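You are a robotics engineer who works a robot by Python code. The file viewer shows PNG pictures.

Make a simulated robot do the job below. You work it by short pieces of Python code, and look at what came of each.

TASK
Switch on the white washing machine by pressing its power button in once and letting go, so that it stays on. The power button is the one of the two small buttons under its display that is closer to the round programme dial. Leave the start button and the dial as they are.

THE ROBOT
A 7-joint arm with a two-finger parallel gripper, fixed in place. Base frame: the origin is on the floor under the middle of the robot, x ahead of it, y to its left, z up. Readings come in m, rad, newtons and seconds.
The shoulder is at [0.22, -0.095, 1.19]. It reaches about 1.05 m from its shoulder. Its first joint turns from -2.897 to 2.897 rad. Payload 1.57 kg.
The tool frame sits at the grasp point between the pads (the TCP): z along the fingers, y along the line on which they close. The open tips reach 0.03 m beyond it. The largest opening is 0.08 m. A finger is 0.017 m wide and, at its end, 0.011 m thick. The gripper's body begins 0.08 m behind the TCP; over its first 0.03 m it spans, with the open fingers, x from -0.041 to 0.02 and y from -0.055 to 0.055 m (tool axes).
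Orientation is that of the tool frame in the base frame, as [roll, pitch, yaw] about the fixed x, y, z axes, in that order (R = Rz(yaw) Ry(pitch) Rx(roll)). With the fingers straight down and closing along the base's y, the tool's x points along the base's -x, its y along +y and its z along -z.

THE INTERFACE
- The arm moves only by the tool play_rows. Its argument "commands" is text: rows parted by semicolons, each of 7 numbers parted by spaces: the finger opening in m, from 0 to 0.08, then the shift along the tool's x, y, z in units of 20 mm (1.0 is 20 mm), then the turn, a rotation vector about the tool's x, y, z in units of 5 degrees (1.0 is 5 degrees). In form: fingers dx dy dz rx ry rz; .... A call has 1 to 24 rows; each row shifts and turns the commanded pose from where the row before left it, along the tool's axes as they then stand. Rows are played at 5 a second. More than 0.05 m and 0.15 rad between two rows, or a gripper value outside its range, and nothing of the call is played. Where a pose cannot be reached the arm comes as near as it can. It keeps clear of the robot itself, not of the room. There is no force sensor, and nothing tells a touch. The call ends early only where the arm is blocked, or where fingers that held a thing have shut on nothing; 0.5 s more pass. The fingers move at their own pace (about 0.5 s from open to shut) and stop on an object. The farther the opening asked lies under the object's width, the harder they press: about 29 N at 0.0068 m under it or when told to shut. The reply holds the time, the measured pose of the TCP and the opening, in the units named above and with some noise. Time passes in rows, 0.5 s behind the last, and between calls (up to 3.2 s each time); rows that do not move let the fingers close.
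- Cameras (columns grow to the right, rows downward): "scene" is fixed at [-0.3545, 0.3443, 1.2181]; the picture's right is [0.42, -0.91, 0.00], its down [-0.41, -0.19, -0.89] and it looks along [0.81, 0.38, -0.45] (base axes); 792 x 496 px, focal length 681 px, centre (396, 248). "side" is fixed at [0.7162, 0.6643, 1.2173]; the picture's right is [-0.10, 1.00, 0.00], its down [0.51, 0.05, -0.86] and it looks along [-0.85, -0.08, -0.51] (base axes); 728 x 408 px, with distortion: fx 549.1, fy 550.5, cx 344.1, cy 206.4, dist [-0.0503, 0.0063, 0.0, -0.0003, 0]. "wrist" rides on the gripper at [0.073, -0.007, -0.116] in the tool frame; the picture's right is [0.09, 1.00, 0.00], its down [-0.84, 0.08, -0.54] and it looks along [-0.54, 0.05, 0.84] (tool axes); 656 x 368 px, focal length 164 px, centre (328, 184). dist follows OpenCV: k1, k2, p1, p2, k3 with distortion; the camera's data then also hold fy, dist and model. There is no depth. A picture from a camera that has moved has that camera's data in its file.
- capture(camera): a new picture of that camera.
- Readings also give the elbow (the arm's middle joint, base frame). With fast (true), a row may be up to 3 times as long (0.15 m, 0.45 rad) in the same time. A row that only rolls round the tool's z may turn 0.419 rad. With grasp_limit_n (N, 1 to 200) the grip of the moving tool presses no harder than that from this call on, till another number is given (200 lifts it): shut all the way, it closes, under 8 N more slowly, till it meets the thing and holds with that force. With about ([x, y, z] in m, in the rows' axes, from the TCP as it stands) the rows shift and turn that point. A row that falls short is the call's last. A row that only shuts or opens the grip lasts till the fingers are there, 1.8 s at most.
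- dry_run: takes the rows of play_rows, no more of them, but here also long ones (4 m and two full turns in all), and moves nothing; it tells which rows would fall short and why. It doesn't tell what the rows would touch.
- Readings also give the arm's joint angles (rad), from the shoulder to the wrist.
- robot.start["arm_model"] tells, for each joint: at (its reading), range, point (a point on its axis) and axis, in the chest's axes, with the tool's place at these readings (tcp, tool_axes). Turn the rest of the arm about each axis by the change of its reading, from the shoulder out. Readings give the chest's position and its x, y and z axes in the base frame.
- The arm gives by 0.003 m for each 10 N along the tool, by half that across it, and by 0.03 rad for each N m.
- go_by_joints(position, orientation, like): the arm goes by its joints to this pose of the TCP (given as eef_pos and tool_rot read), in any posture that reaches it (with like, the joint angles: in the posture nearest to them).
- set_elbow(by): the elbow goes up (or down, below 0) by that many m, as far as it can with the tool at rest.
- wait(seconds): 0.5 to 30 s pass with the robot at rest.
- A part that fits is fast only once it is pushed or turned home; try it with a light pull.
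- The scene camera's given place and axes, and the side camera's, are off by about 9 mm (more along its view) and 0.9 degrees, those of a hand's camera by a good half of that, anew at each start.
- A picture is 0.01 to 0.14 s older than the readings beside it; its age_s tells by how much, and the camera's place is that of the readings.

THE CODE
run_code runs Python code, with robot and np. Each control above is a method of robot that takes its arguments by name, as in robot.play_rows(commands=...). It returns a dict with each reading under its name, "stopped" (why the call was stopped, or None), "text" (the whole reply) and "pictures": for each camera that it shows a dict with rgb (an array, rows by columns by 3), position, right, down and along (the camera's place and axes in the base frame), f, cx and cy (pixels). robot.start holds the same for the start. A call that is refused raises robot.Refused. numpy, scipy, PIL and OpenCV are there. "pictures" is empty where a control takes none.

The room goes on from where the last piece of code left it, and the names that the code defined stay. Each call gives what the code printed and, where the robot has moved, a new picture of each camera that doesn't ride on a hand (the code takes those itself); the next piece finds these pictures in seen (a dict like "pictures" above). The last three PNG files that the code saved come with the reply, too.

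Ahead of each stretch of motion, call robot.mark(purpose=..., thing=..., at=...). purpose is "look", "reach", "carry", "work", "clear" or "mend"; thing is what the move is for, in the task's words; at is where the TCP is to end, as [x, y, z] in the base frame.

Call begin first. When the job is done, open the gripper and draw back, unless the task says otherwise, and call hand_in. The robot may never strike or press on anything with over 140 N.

Request:
begin()

```text
The code runs in /workdir/runs/start0.
time: 0.0
eef_pos: [0.184, 0.5325, 0.9221]
tool_rot: [3.14, -0.001, 3.142]
width: 0.0799
joint angles: [-1.728, 0.895, -0.145, 1.607, -0.009, 0.757, 1.292]
elbow: [0.1691, 0.2657, 1.4308]
chest position: [0.2209, -0.0004, 1.1904]
chest axes: [[1.0, -0.0002, -0.0006], [0.0002, 1.0, -0.0009], [0.0006, 0.0009, 1.0]]
at 0 s; pictures: scene, side
```

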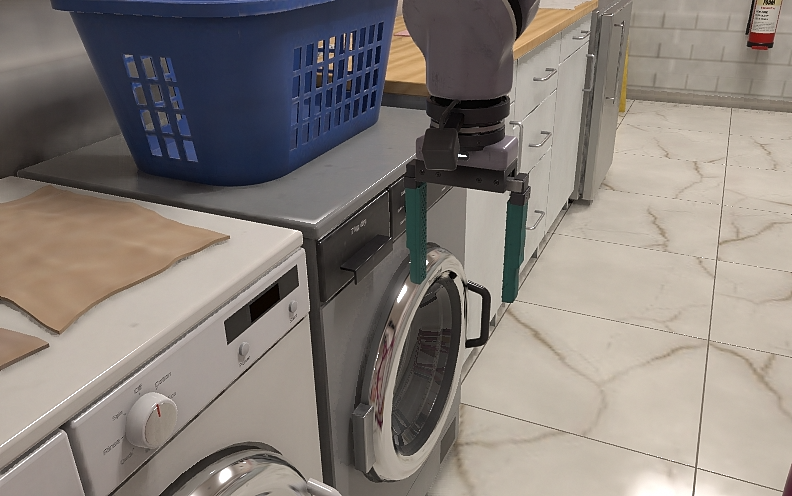

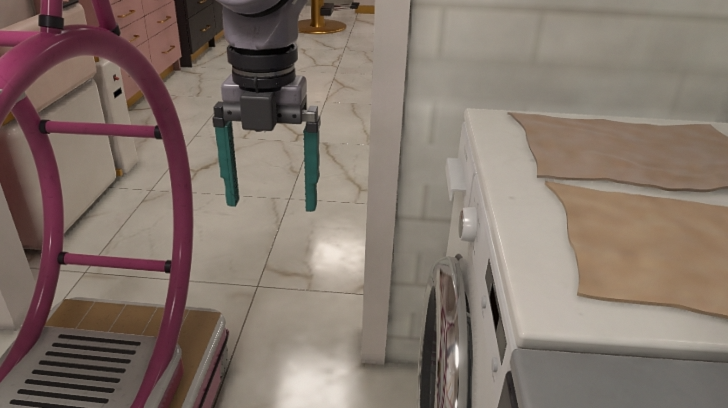

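```python
import numpy as np, cv2
from PIL import Image
print(robot.start.keys())
print(robot.start['text'])
print(robot.start['arm_model'])
P0={}
for c in ['scene','side','wrist']:
    r=robot.capture(camera=c)
    p=r['pictures'][c]; P0[c]=p
    print(c,{k:v for k,v in p.items() if k!='rgb'})
def crop(p,box,s,name):
    im=Image.fromarray(p['rgb']).crop(box); im=im.resize((im.width*s,im.height*s),Image.BICUBIC); im.save(name)
crop(P0['scene'],(90,230,330,480),4,'a.png')
crop(P0['side'],(420,170,560,408),4,'b.png')
crop(P0['wrist'],(0,0,656,368),2,'c.png')
```

```text
dict_keys(['stopped', 'text', 'time', 'eef_pos', 'tool_rot', 'width', 'joint angles', 'elbow', 'chest position', 'chest axes', 'pictures', 'arm_model'])
time: 0.0
eef_pos: [0.184, 0.5325, 0.9221]
tool_rot: [3.14, -0.001, 3.142]
width: 0.0799
joint angles: [-1.728, 0.895, -0.145, 1.607, -0.009, 0.757, 1.292]
elbow: [0.1691, 0.2657, 1.4308]
chest position: [0.2209, -0.0004, 1.1904]
chest axes: [[1.0, -0.0002, -0.0006], [0.0002, 1.0, -0.0009], [0.0006, 0.0009, 1.0]]
{'at': [-1.72857, 0.8957, -0.14539, 1.6078, -0.0089, 0.75712, 1.29154], 'range': [[-2.86234, 2.86234], [-1.46608, 2.05949], [-2.56563, 2.56563], [0.03491, 2.56563], [-2.86234, 2.86234], [-2.86234, 2.86234], [-3.00197, 3.00197]], 'point': [[-0.0006, -0.096, -0.1495], [-0.0007, -0.0961, 0.0005], [-0.0167, 0.0043, 0.0821], [-0.0523, 0.2644, 0.2411], [-0.0509, 0.3712, 0.1673], [-0.0376, 0.5299, -0.0408], [-0.0375, 0.5299, -0.1108]], 'axis': [[0.0006, 0.0009, -1.0], [-0.9876, -0.1572, -0.0007], [-0.123, 0.7703, 0.6257], [-0.9913, -0.066, -0.1137], [0.0509, 0.6052, -0.7944], [-0.832, 0.2395, -0.5004], [0.0006, 0.0011, -1.0]], 'slides': [False, False, False, False, False, False, False], 'tcp': [-0.0374, 0.5301, -0.2658], 'tool_axes': [[-1.0, 0.0003, -0.0006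], [0.0003, 1.0, 0.0011], [0.0006, 0.0011, -1.0]]}
scene {'position': array([-0.3545,  0.3443,  1.2181]), 'right': array([ 0.4243, -0.9055,  0.    ]), 'down': array([-0.411 , -0.1926, -0.8911]), 'along': array([ 0.8069,  0.3781, -0.4538]), 'f': 681.4, 'cx': 396.0, 'cy': 248.0, 'age_s': 0.1}
side {'position': array([0.7162, 0.6643, 1.2173]), 'right': array([-0.0972,  0.9953,  0.    ]), 'down': array([ 0.5097,  0.0498, -0.8589]), 'along': array([-0.8548, -0.0835, -0.5121]), 'f': 549.1, 'cx': 344.1, 'cy': 206.4, 'fy': 550.5, 'dist': array([-0.0503,  0.0063,  0.    , -0.0003,  0.    ]), 'model': 'radial', 'age_s': 0.083}
wrist {'position': array([0.1084, 0.5247, 1.0397]), 'right': array([-0.0937,  0.9956, -0.001 ]), 'down': array([0.8373, 0.0794, 0.5409]), 'along': array([ 0.5386,  0.0498, -0.8411]), 'f': 164.4, 'cx': 328.0, 'cy': 184.0, 'age_s': 0.032}
at 0 s; pictures: a.png, b.png, c.png
```

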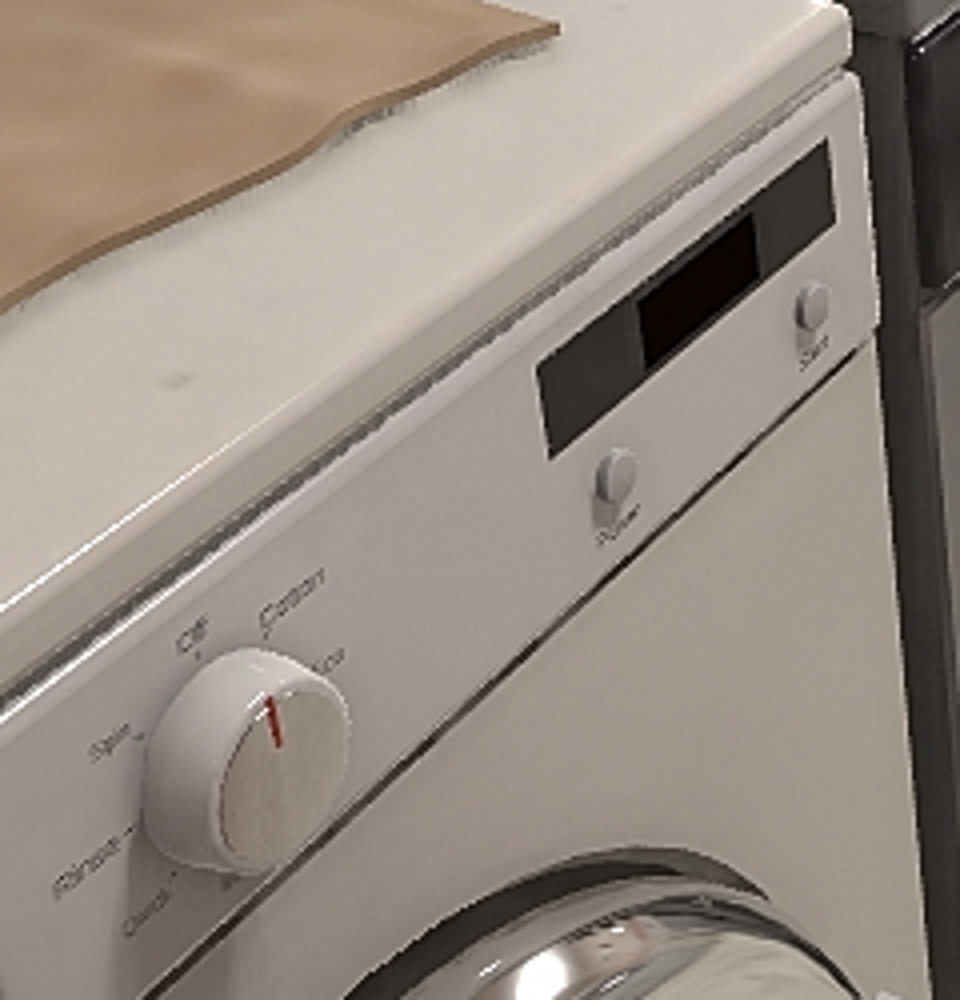

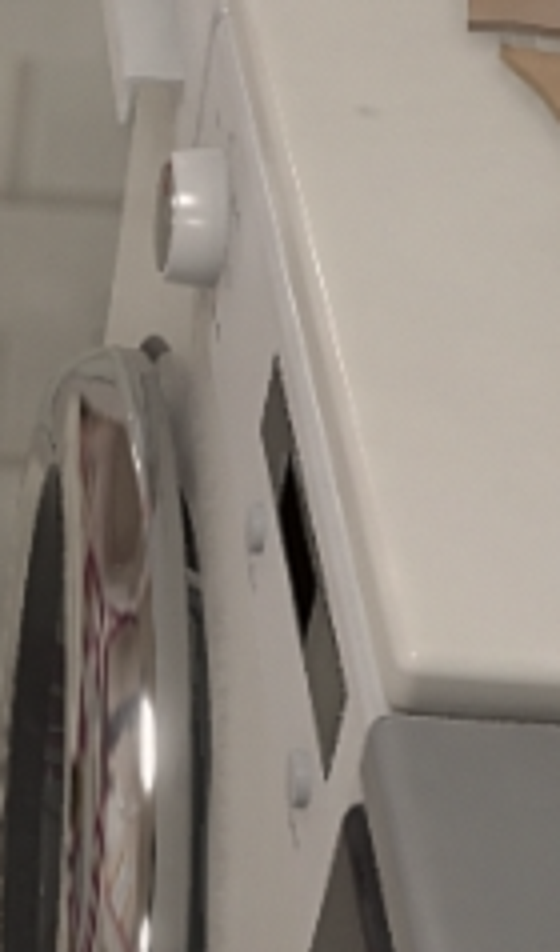

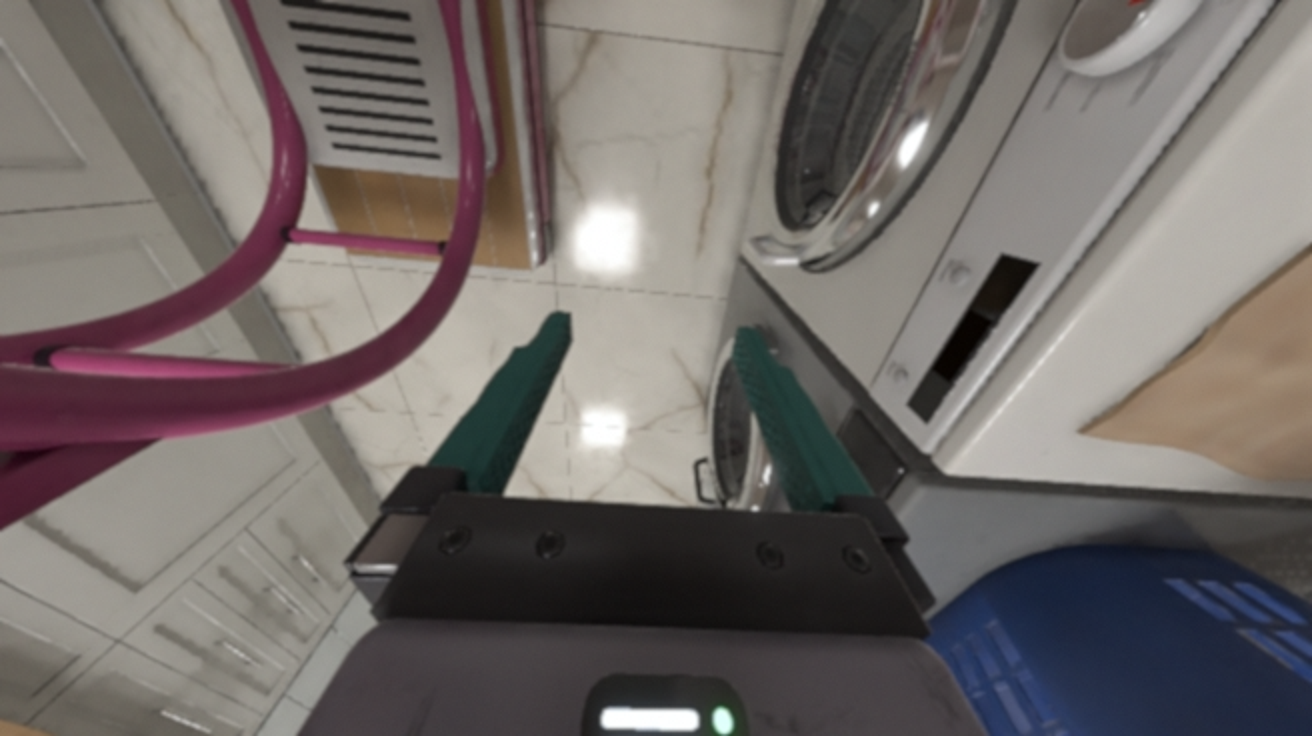

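```python
def ray(p,u,v):
    if 'dist' in p:
        K=np.array([[p['f'],0,p['cx']],[0,p['fy'],p['cy']],[0,0,1]])
        x,y=cv2.undistortPoints(np.array([[[u,v]]],float),K,np.array(p['dist']))[0,0]
    else: x,y=(u-p['cx'])/p['f'],(v-p['cy'])/p['f']
    d=p['right']*x+p['down']*y+p['along']; return np.array(p['position']),d/np.linalg.norm(d)
def proj(p,X):
    d=np.array(X)-p['position']; x,y=d@p['right']/(d@p['along']),d@p['down']/(d@p['along'])
    if 'dist' in p:
        k=p['dist'];r2=x*x+y*y;s=1+k[0]*r2+k[1]*r2*r2
        x,y=x*s+2*k[2]*x*y+k[3]*(r2+2*x*x),y*s+k[2]*(r2+2*y*y)+2*k[3]*x*y
        return np.array([p['cx']+p['f']*x,p['cy']+p['fy']*y])
    return np.array([p['cx']+p['f']*x,p['cy']+p['f']*y])
def tri(obs):
    A=np.zeros((3,3));b=np.zeros(3)
    rs=[ray(p,*uv) for p,uv in obs]
    for o,d in rs:
        M=np.eye(3)-np.outer(d,d);A+=M;b+=M@o
    X=np.linalg.solve(A,b)
    return X,[round(float(np.linalg.norm(np.cross(X-o,d))),4) for o,d in rs]
S=lambda x,y:(90+x/4,230+y/4); D=lambda x,y:(420+x/4,170+y/4); W=lambda x,y:(x/2,y/2)
pts={'power':(S(620,474),D(251,527),W(957,273)),
'start':(S(815,305),D(293,779),W(898,371)),
'dTL':(S(536,366),D(278,352),W(1039,263)),
'dBL':(S(551,461),D(260,434),W(1001,253)),
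'dTR':(S(828,137),D(347,700),W(929,423)),
'dBR':(S(836,222),D(327,782),W(907,404)),
'dial':(S(285,778),D(163,218),W(1110,15))}
for k,(a,b,c) in pts.items():
    print(k,tri([(P0['scene'],a),(P0['side'],b),(P0['wrist'],c)]),tri([(P0['scene'],a),(P0['side'],b)])[0])
crop(P0['scene'],(380,150,560,330),5,'a.png')
crop(P0['side'],(190,80,350,230),6,'b.png')
crop(P0['wrist'],(420,100,540,230),8,'c.png')
for y in (-.04,.04):
    for c in P0: print(c,y,proj(P0[c],[0.184,0.5325+y,0.9221-.03]))
```

```text
power (array([0.1664535 , 0.78698851, 0.75524793]), [0.0055, 0.0019, 0.004]) [0.16454922 0.78570822 0.75337314]
start (array([0.27007012, 0.78716142, 0.75359608]), [0.005, 0.0012, 0.0039]) [0.26962306 0.78586314 0.75180867]
dTL (array([0.14300216, 0.79134657, 0.80641   ]), [0.0059, 0.0025, 0.0042]) [0.14019987 0.79014785 0.80444418]
dBL (array([0.14339914, 0.79094432, 0.77494644]), [0.0064, 0.0015, 0.0057]) [0.1404324  0.78913858 0.7722577 ]
dTR (array([0.29111398, 0.79160573, 0.80608586]), [0.0064, 0.0002, 0.0063]) [0.2900647  0.78988551 0.80279083]
dBR (array([0.29163958, 0.79101163, 0.77572801]), [0.0073, 0.0006, 0.0069]) [0.28943115 0.78919665 0.77180802]
dial (array([0.01335244, 0.77103089, 0.77121053]), [0.0068, 0.0032, 0.0059]) [0.00931002 0.76852422 0.76976455]
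scene -0.04 [496.62745907 291.36253331]
side -0.04 [241.26527099 205.9645999 ]
wrist -0.04 [288.73350337 164.77314738]
scene 0.04 [418.26420779 273.70141481]
side 0.04 [309.50834059 209.44485265]
wrist 0.04 [367.96201299 171.47510468]
at 0 s; pictures: a.png, b.png, c.png
```

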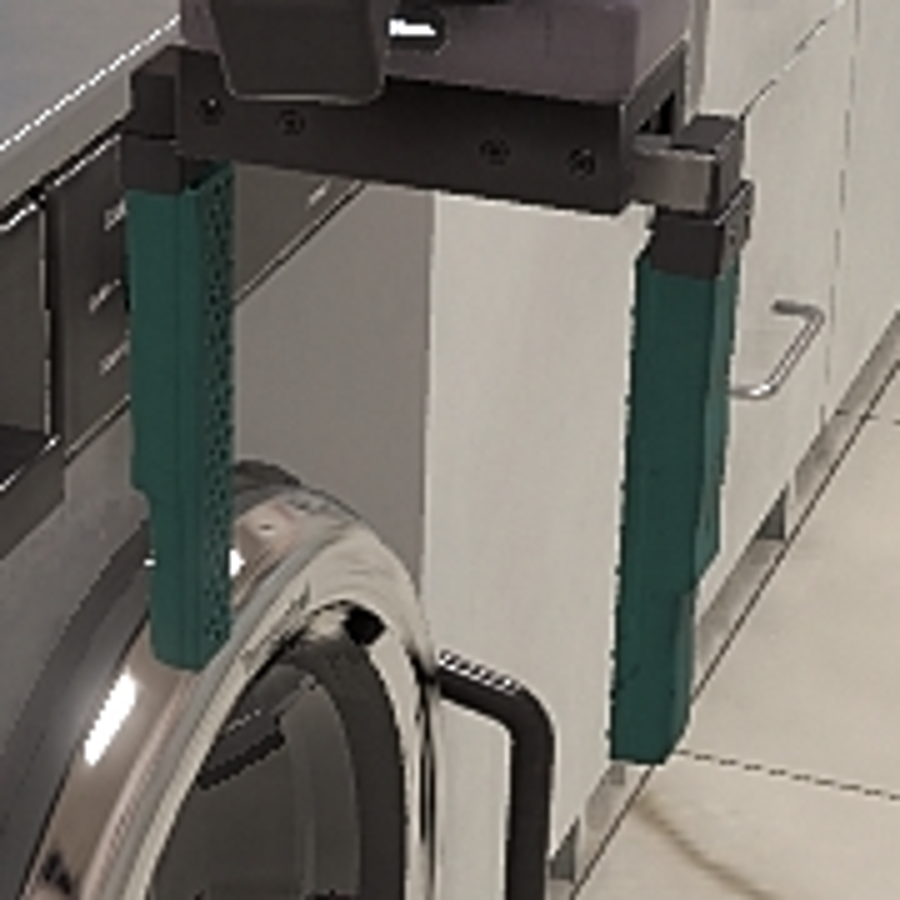

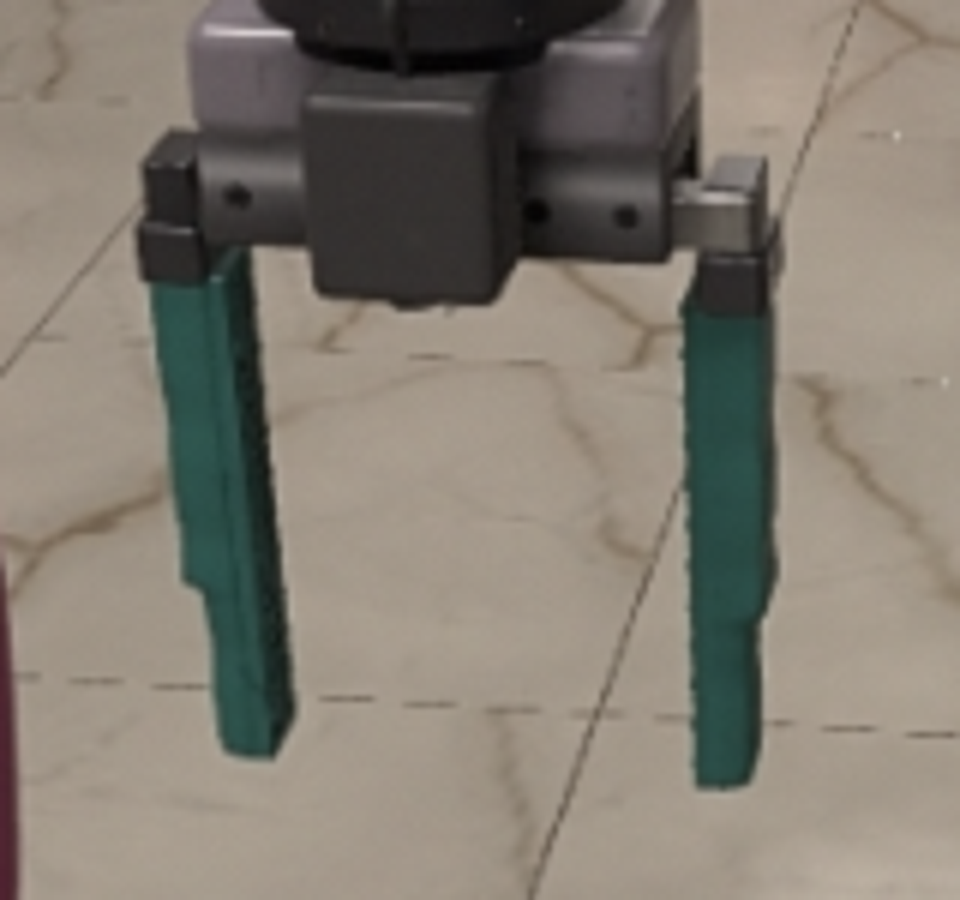

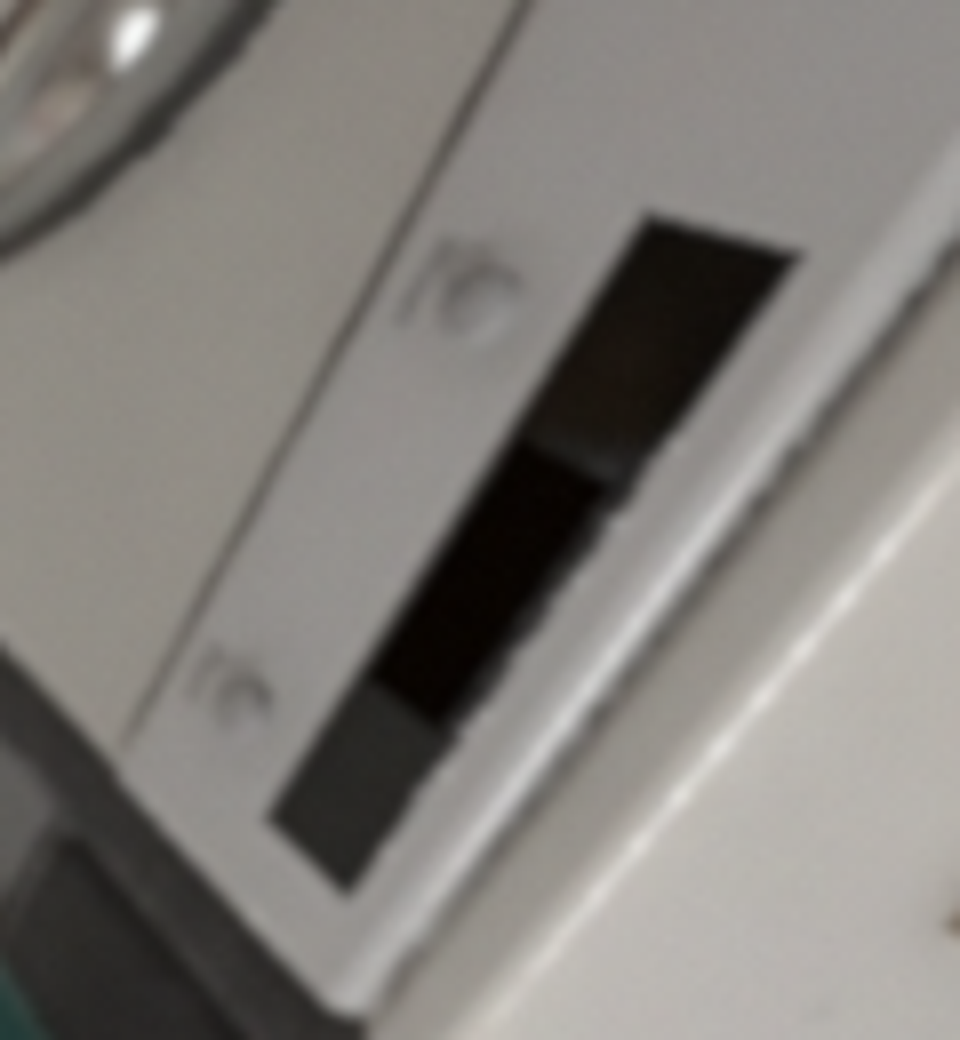

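```python
from scipy.spatial.transform import Rotation as Rot, Slerp
for a,b in [((160,132),(152,184)),((168,266),(221,123)),((44,127),(22,179)),((61,258),(143,117))]:
    print(tri([(P0['side'],a),(P0['wrist'],b)]))
p0=np.array(robot.start['eef_pos']);R0=Rot.from_euler('xyz',robot.start['tool_rot'])
def Rt(th): return Rot.from_rotvec([np.radians(th),0,0])*Rot.from_matrix(np.diag([-1,1,-1.]))
def rows(p,R,poses):
    out=[]
    for w,q,Q in poses:
        d=R.inv().apply(np.array(q)-p)/0.02; r=np.degrees((R.inv()*Q).as_rotvec())/5
        out.append(' '.join(f'{v:.4f}' for v in [w,*d,*r])); p,R=np.array(q),Q
    return '; '.join(out)
def prof(n,ramp=3):
    v=np.array([min(1,(i+1)/(ramp+1),(n-i)/(ramp+1)) for i in range(n)]); return np.cumsum(v)/v.sum()
B=np.array([0.1665,0.787,0.755])
for th in (90,80,70,60):
    R1=Rt(th); p1=B-[0,0.04,0]-R1.apply([0,0,0.03])
    sl=Slerp([0,1],Rot.concatenate([R0,R1]))
    poses=[(0.0,p0+(p1-p0)*s,sl(min(s,1))) for s in prof(16)]
    print(th,p1,robot.dry_run(commands=rows(p0,R0,poses))['text'])
```

```text
(array([0.17249428, 0.4131834 , 0.96546241]), [0.0138, 0.0138])
(array([0.17613239, 0.38046616, 0.79325818]), [0.0037, 0.0037])
(array([0.19116652, 0.28985726, 0.95963425]), [0.0283, 0.0283])
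(array([0.18196829, 0.24849485, 0.78946705]), [0.0111, 0.0111])
90 [0.1665 0.717  0.755 ] every row is in reach
80 [0.1665     0.71745577 0.76020945] every row is in reach
70 [0.1665     0.71880922 0.7652606 ] every row is in reach
60 [0.1665     0.72101924 0.77      ] every row is in reach
at 0 s; pictures: scene, side
```

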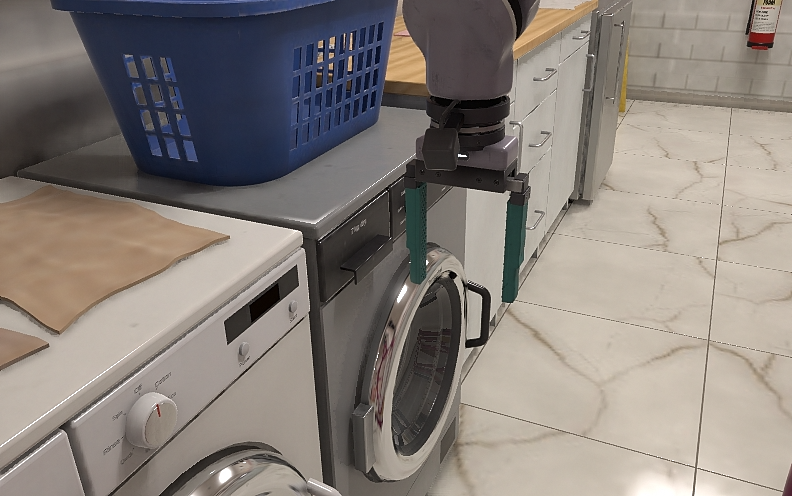

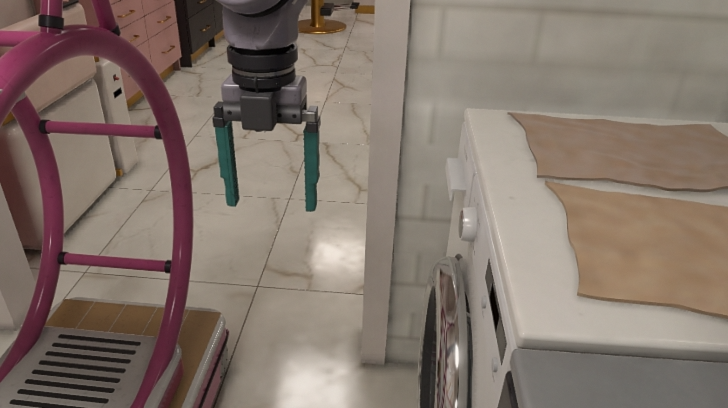

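```python
crop(P0['side'],(0,0,260,408),3,'a.png')
crop(P0['wrist'],(0,0,300,290),4,'b.png')
def onz(p,uv,z):
    o,d=ray(p,*uv); return o+d*(z-o[2])/d[2]
for z in (0,0.1,0.2,0.3):
    print(z,onz(P0['wrist'],(265,134),z),onz(P0['wrist'],(175,127),z),onz(P0['side'],(219,311),z),onz(P0['side'],(66,298),z))
```

```text
0 [0.43922359 0.15662072 0.        ] [ 0.44781274 -0.39014343  0.        ] [-0.60788227  0.12101503  0.        ] [-0.61571812 -0.42173176  0.        ]
0.1 [0.40740445 0.19202317 0.1       ] [ 0.41516748 -0.30215233  0.1       ] [-0.49911021  0.16564536  0.1       ] [-0.50630236 -0.33251532  0.1       ]
0.2 [0.37558531 0.22742562 0.2       ] [ 0.38252222 -0.21416124  0.2       ] [-0.39033815  0.21027568  0.2       ] [-0.39688659 -0.24329887  0.2       ]
0.3 [0.34376617 0.26282807 0.3       ] [ 0.34987697 -0.12617014  0.3       ] [-0.2815661   0.25490601  0.3       ] [-0.28747082 -0.15408243  0.3       ]
at 0 s; pictures: a.png, b.png
```

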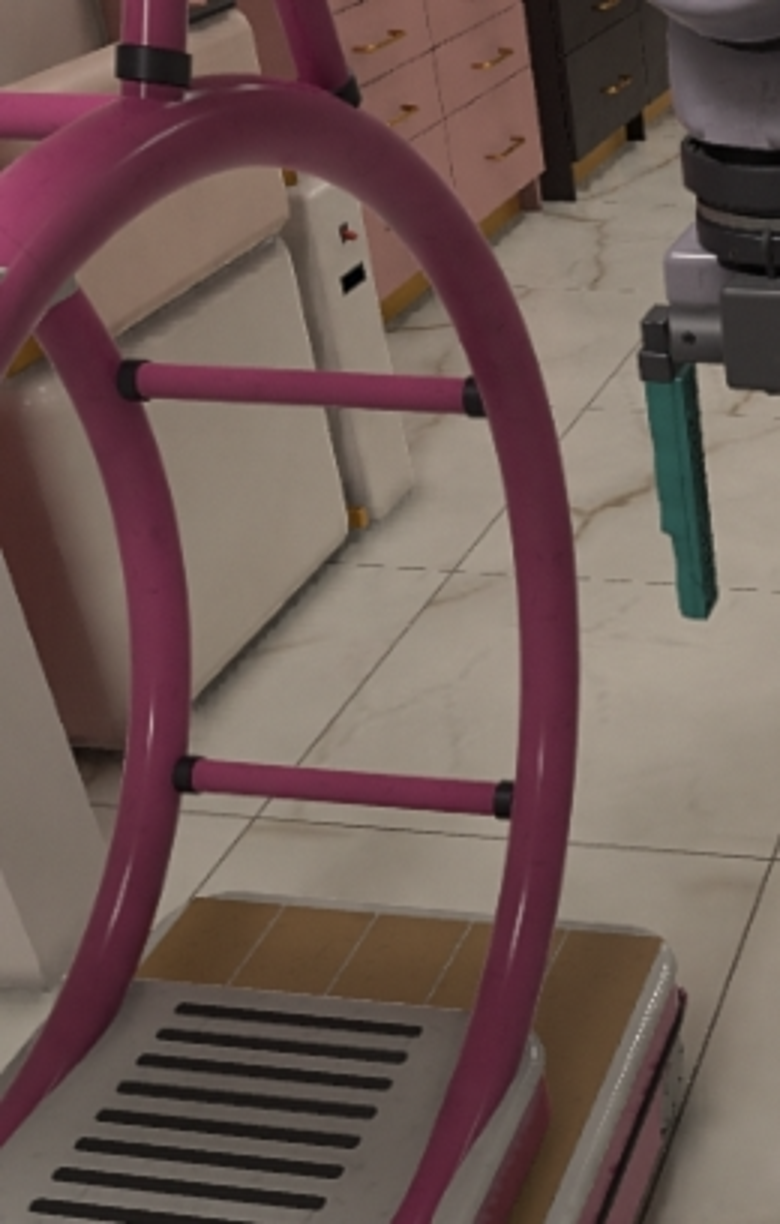

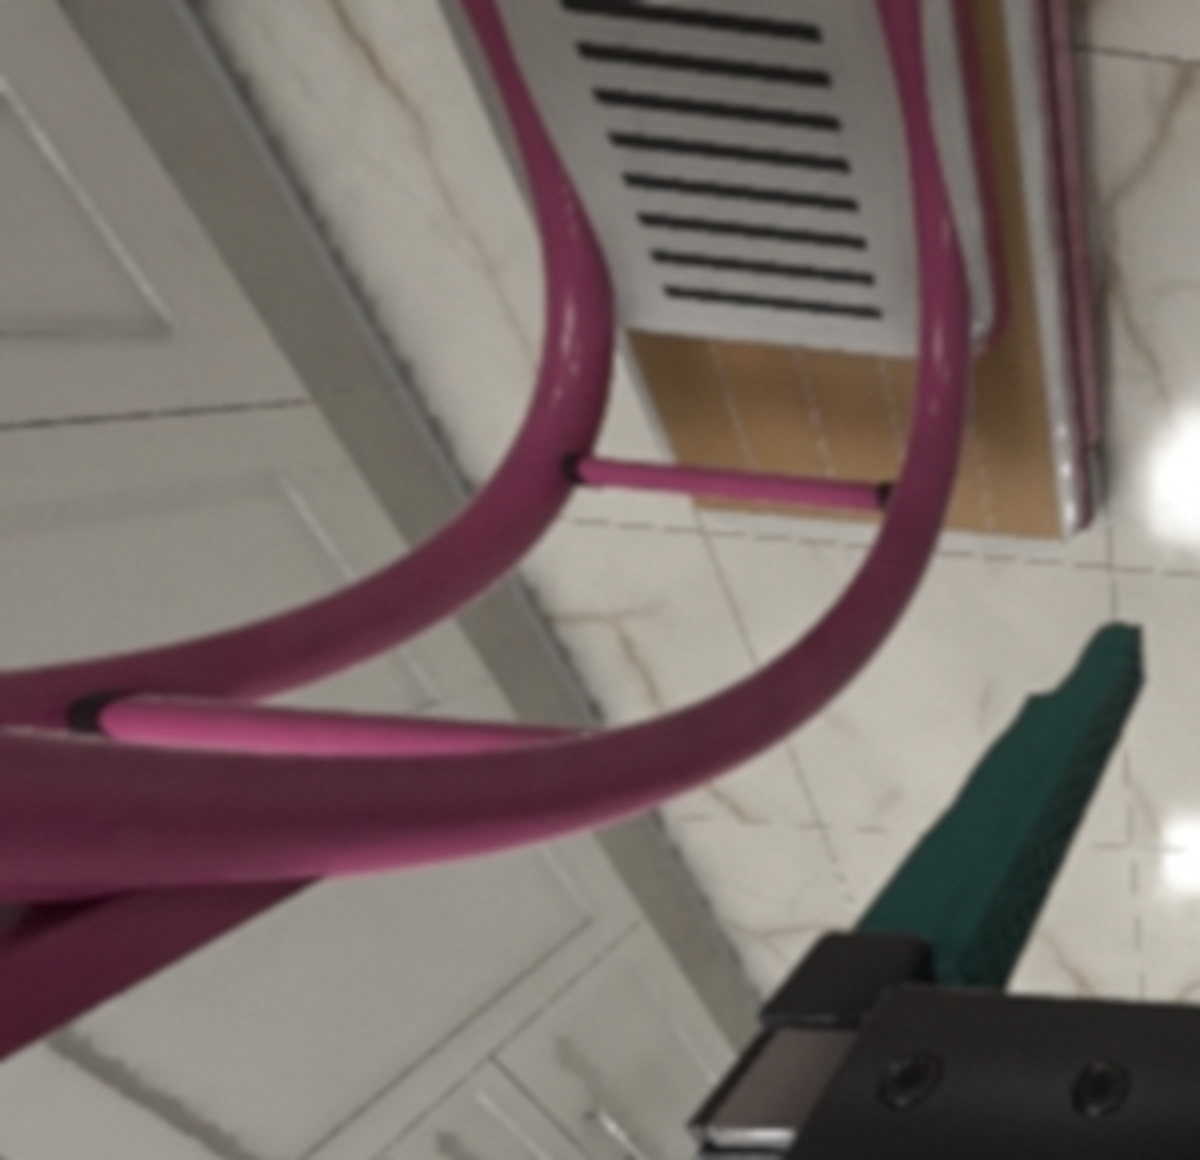

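```python
R1=Rt(90); p1=B-[0,0.04,0]-R1.apply([0,0,0.03])
sl=Slerp([0,1],Rot.concatenate([R0,R1]))
poses=[(0.0,p0+(p1-p0)*s,sl(min(s,1))) for s in prof(16)]
robot.mark(purpose='reach',thing='power button of the white washing machine',at=[float(v) for v in p1])
r=robot.play_rows(commands=rows(p0,R0,poses)); print(r['text'],r['stopped'])
P1={}
for c in ['scene','side','wrist']:
    rr=robot.capture(camera=c); P1[c]=rr['pictures'][c]
print(rr['text'])
crop(P1['scene'],(180,270,380,430),5,'a.png')
crop(P1['side'],(380,230,540,390),6,'b.png')
crop(P1['wrist'],(0,0,656,368),2,'c.png')
print(proj(P1['wrist'],B))
```

```text
time: 4.2
eef_pos: [0.1661, 0.7159, 0.7553]
tool_rot: [1.57, 0.0, -3.141]
width: 0.0002
joint angles: [-1.566, 1.672, 0.155, 1.161, 0.415, -1.499, 1.857]
elbow: [0.2142, 0.3317, 1.1077]
joints allow a turn about the tool's z of: [1.745, -3.316]
chest position: [0.2209, -0.0002, 1.1904]
chest axes: [[1.0, 0.0, -0.0006], [0.0, 1.0, -0.001], [0.0006, 0.001, 1.0]] None
taken
[327.32015651 150.92847573]
at 4 s; pictures: scene, side, a.png, b.png, c.png
```

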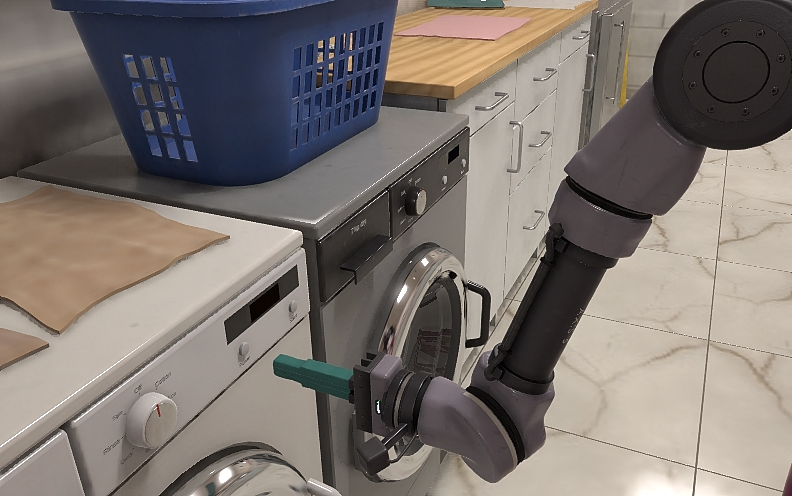

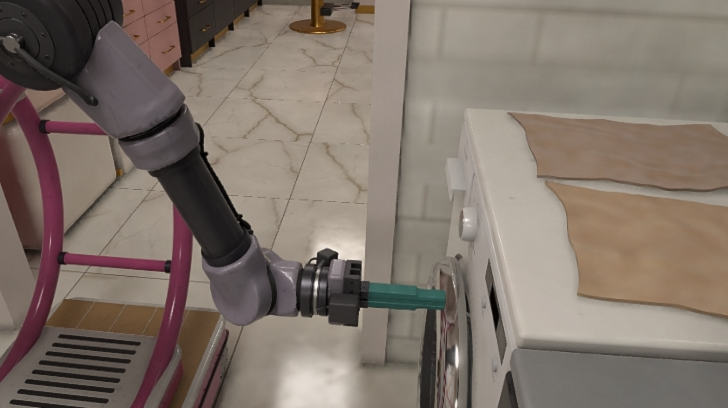

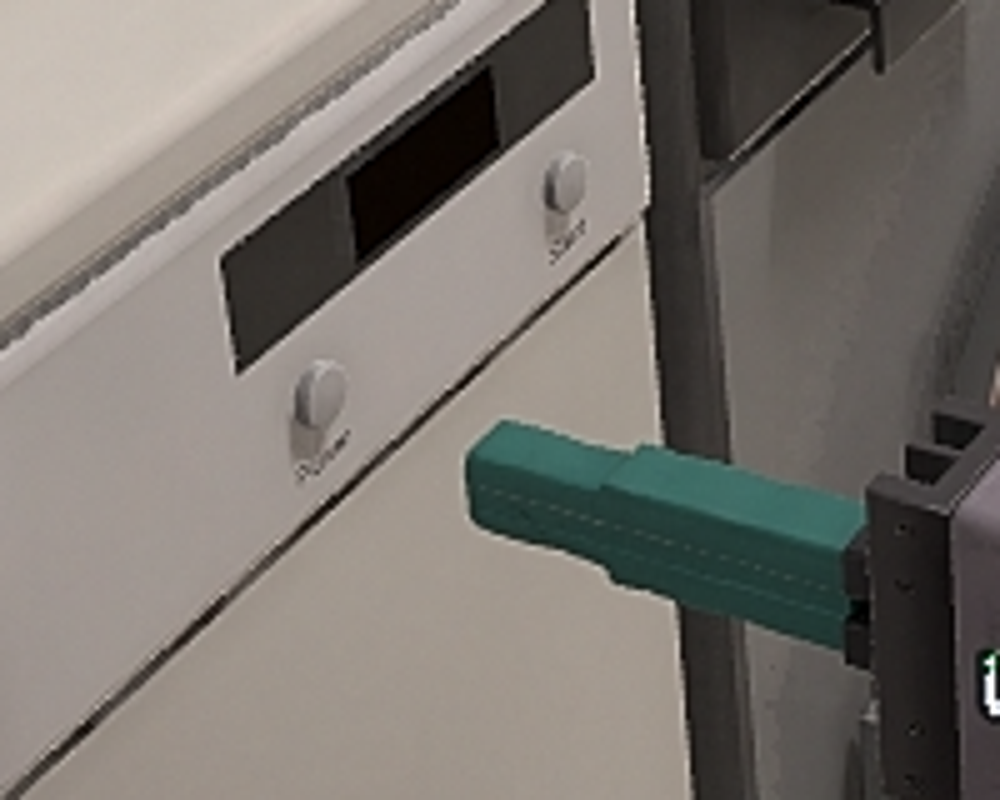

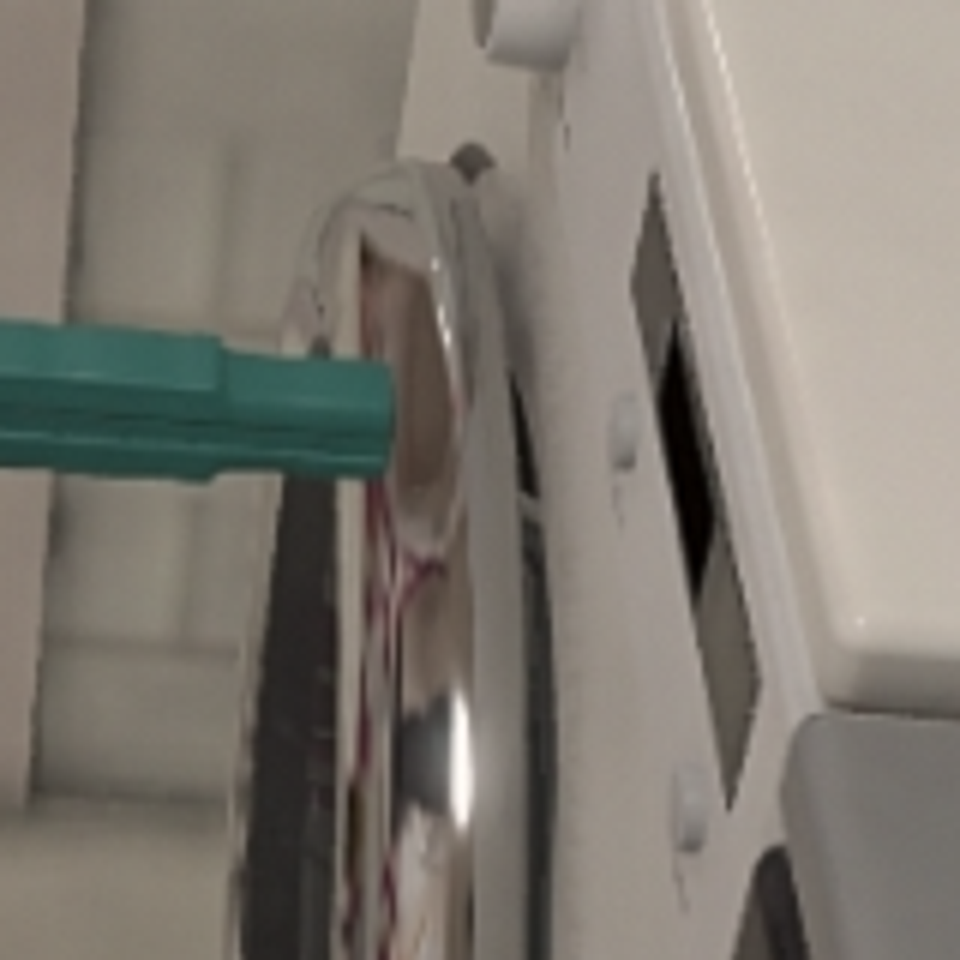

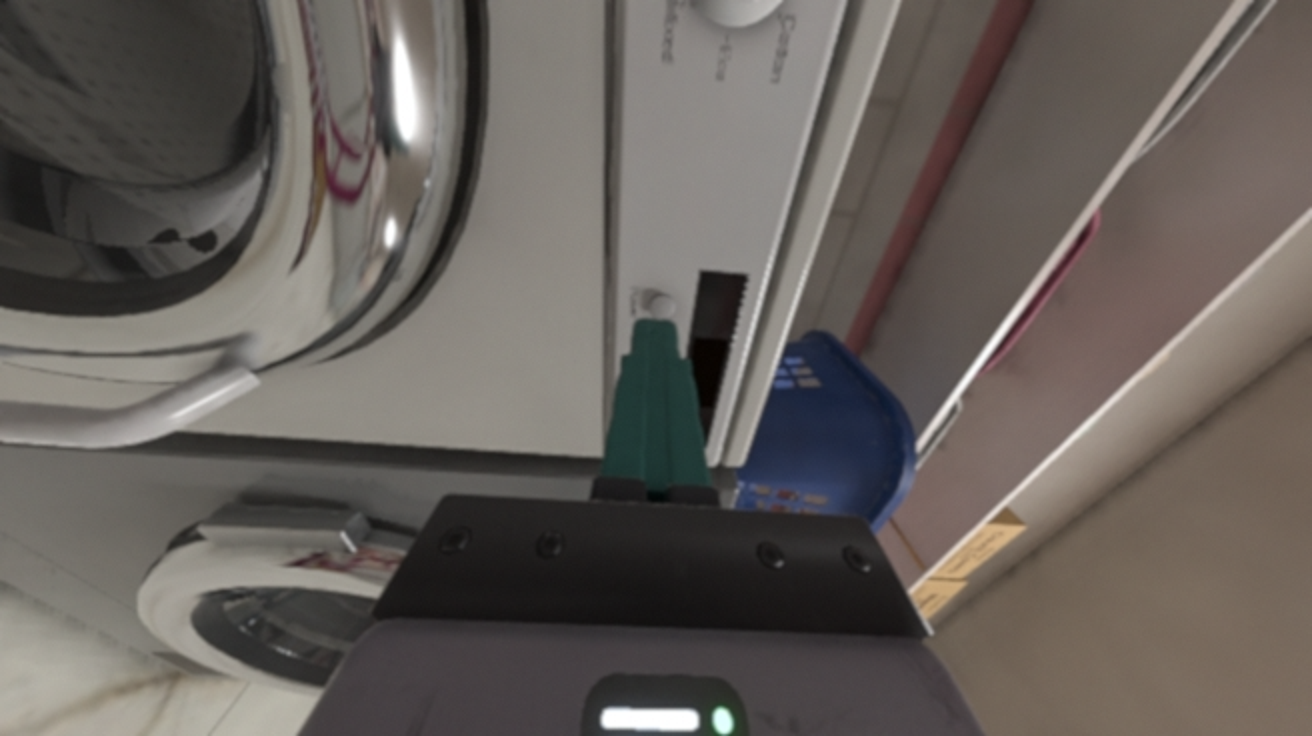

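```python
pm=np.array(r['eef_pos']);Rm=Rot.from_euler('xyz',r['tool_rot'])
def over(c,box,s,name,P=P1,Bp=B):
    im=Image.fromarray(P[c]['rgb']).crop(box); im=np.array(im.resize((im.width*s,im.height*s),Image.BICUBIC))
    f=lambda X:tuple(int(round(v)) for v in (proj(P[c],X)-box[:2])*s)
    cs=[pm+Rm.apply([a*.0085,b*.011,.03]) for a,b in[(1,1),(1,-1),(-1,-1),(-1,1)]]
    print(c,[f(x) for x in cs],f(Bp))
    for i in range(4): cv2.line(im,f(cs[i]),f(cs[(i+1)%4]),(255,255,0),1)
    cv2.circle(im,f(Bp),3,(255,0,0),-1)
    Image.fromarray(im).save(name)
over('scene',(225,325,305,390),12,'a.png')
over('side',(425,275,505,330),12,'b.png')
over('wrist',(300,130,360,190),16,'c.png')
```

```text
scene [(498, 295), (518, 485), (618, 388), (600, 200)] (209, 237)
side [(298, 178), (277, 336), (287, 442), (308, 282)] (682, 338)
wrist [(635, 466), (272, 435), (257, 682), (600, 710)] (437, 335)
at 4 s; pictures: a.png, b.png, c.png
```

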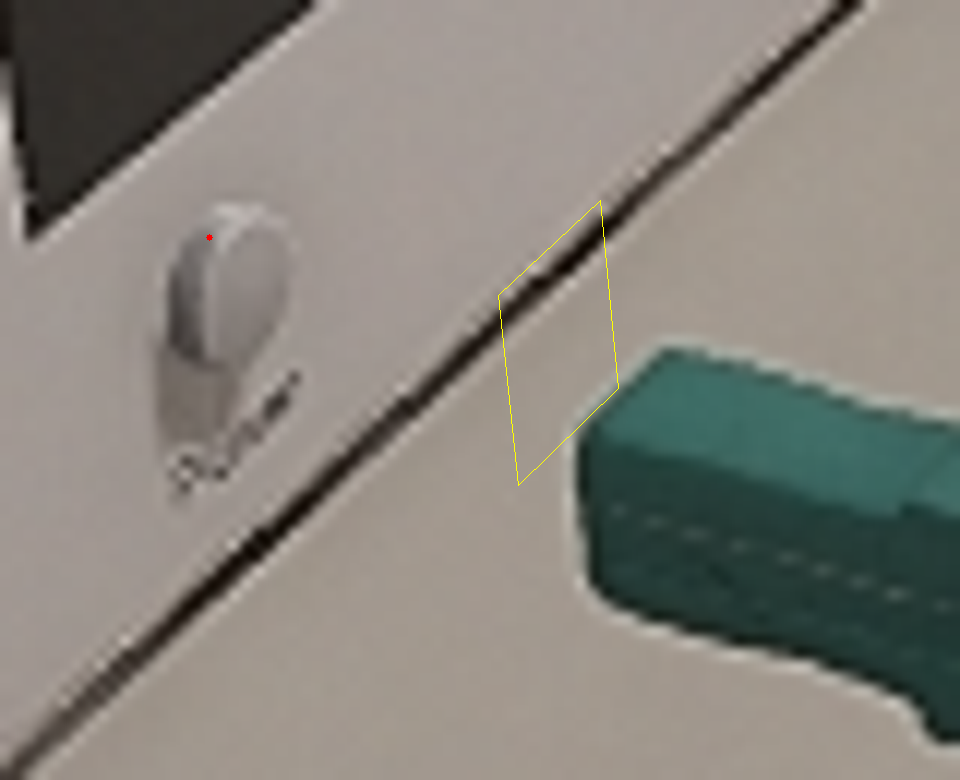

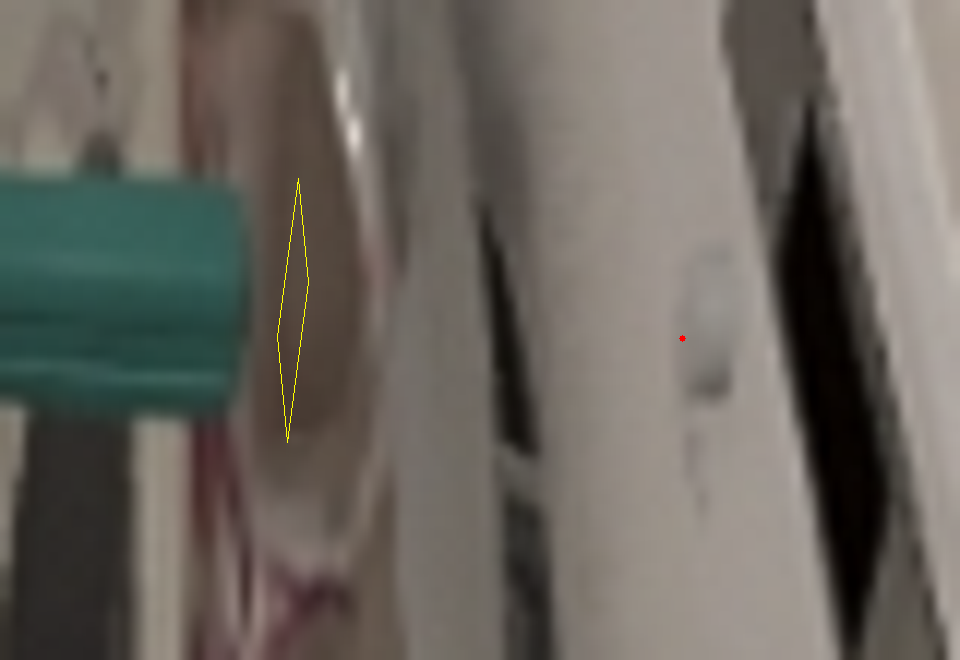

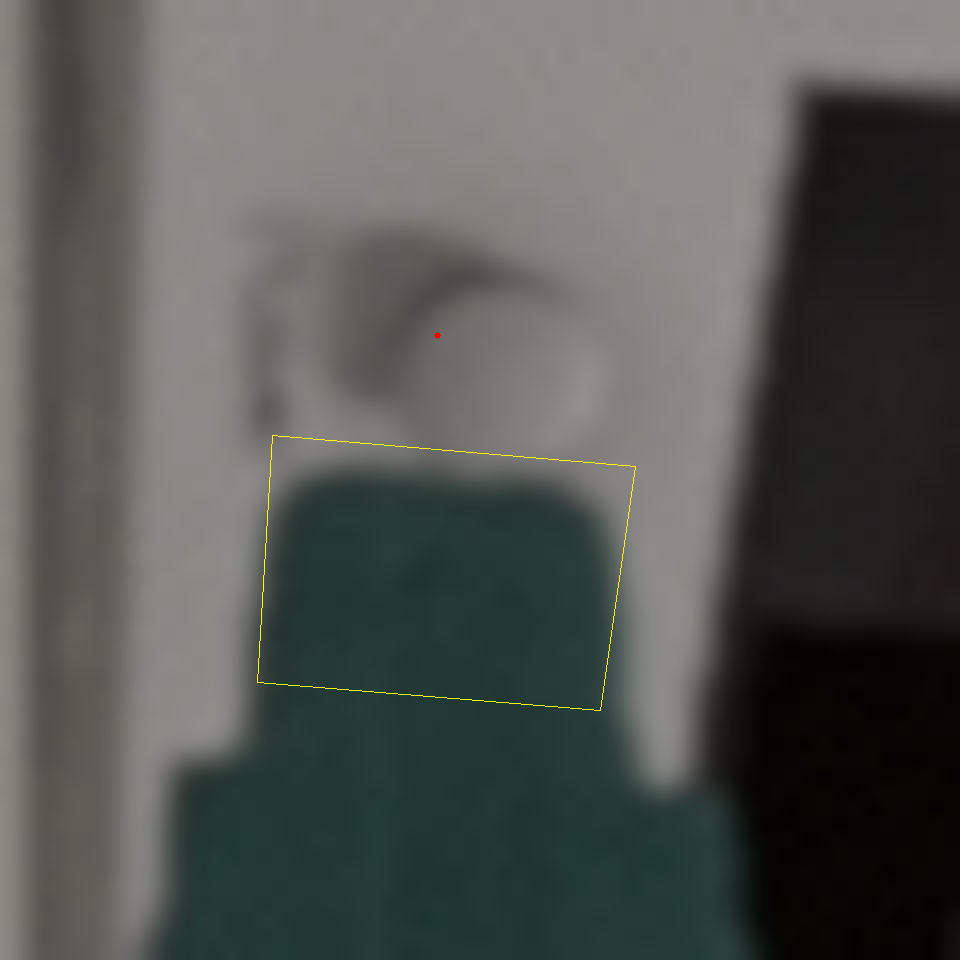

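```python
obs=[(P1['scene'],(225+174/12,325+158/12)),(P1['side'],(425+742/12,275+334/12)),(P1['wrist'],(300+509/16,130+357/16))]
print(tri(obs)); 
for i,j in[(0,1),(0,2),(1,2)]: print(tri([obs[i],obs[j]]))
print(tri([(P0['wrist'],(478.5,137.5)),obs[2]]))
# display lower-left corner
o2=[(P1['scene'],(225+(30-76)/12,325+(243-130)/12)),(P1['side'],(380+630/6+52/12,230+290/6+1)),(P1['wrist'],(300+(797+6)/16,130+(80-18)/16))]
print(tri(o2)); print(tri([(P0['wrist'],(420+648/8,100+210/8)),o2[2]]))
```

```text
(array([0.1702365 , 0.79267544, 0.76028194]), [0.0005, 0.001, 0.0007])
(array([0.17040042, 0.7927935 , 0.75977695]), [0.0007, 0.0007])
(array([0.16983023, 0.79276706, 0.76077504]), [0.0002, 0.0002])
(array([0.17040055, 0.79231568, 0.76028542]), [0.0008, 0.0008])
(array([0.16864457, 0.78823205, 0.76058187]), [0.0004, 0.0004])
(array([0.14604887, 0.79657807, 0.77952978]), [0.0014, 0.0015, 0.0011])
(array([0.14528408, 0.79359988, 0.78013616]), [0.0002, 0.0002])
at 4 s; pictures: none, as the robot has not moved
```

```python
pp=np.array([0.170,0.767,0.7603])
robot.mark(purpose='work',thing='power button of the white washing machine',at=[float(v) for v in pp])
way=[[0.1675,0.724,0.757],[0.169,0.737,0.7593],[0.170,0.748,0.7603],[0.170,0.755,0.7603],[0.170,0.7595,0.7603],[0.170,0.7625,0.7603],[0.170,0.765,0.7603],pp]
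r=robot.play_rows(commands=rows(pm,R1,[(0.0,q,R1) for q in way])); print(r['text'],r['stopped'])
P2={}
for c in ['scene','side','wrist']:
    P2[c]=r['pictures'][c] if c in r['pictures'] else robot.capture(camera=c)['pictures'][c]
crop(P2['scene'],(210,260,320,390),8,'a.png')
crop(P2['side'],(440,250,530,380),8,'b.png')
crop(P2['wrist'],(290,110,400,230),8,'c.png')
```

```text
time: 6.1
eef_pos: [0.1708, 0.7647, 0.7618]
tool_rot: [1.567, 0.001, 3.14]
width: 0.0002
joint angles: [-1.587, 1.724, 0.124, 0.948, 0.363, -1.304, 1.812]
elbow: [0.2085, 0.3272, 1.0857]
joints allow a turn about the tool's z of: [1.745, -3.142]
chest position: [0.2209, -0.0006, 1.1904]
chest axes: [[1.0, -0.0001, -0.0006], [0.0001, 1.0, -0.0007], [0.0006, 0.0007, 1.0]] None
at 6 s; pictures: scene, side, a.png, b.png, c.png
```

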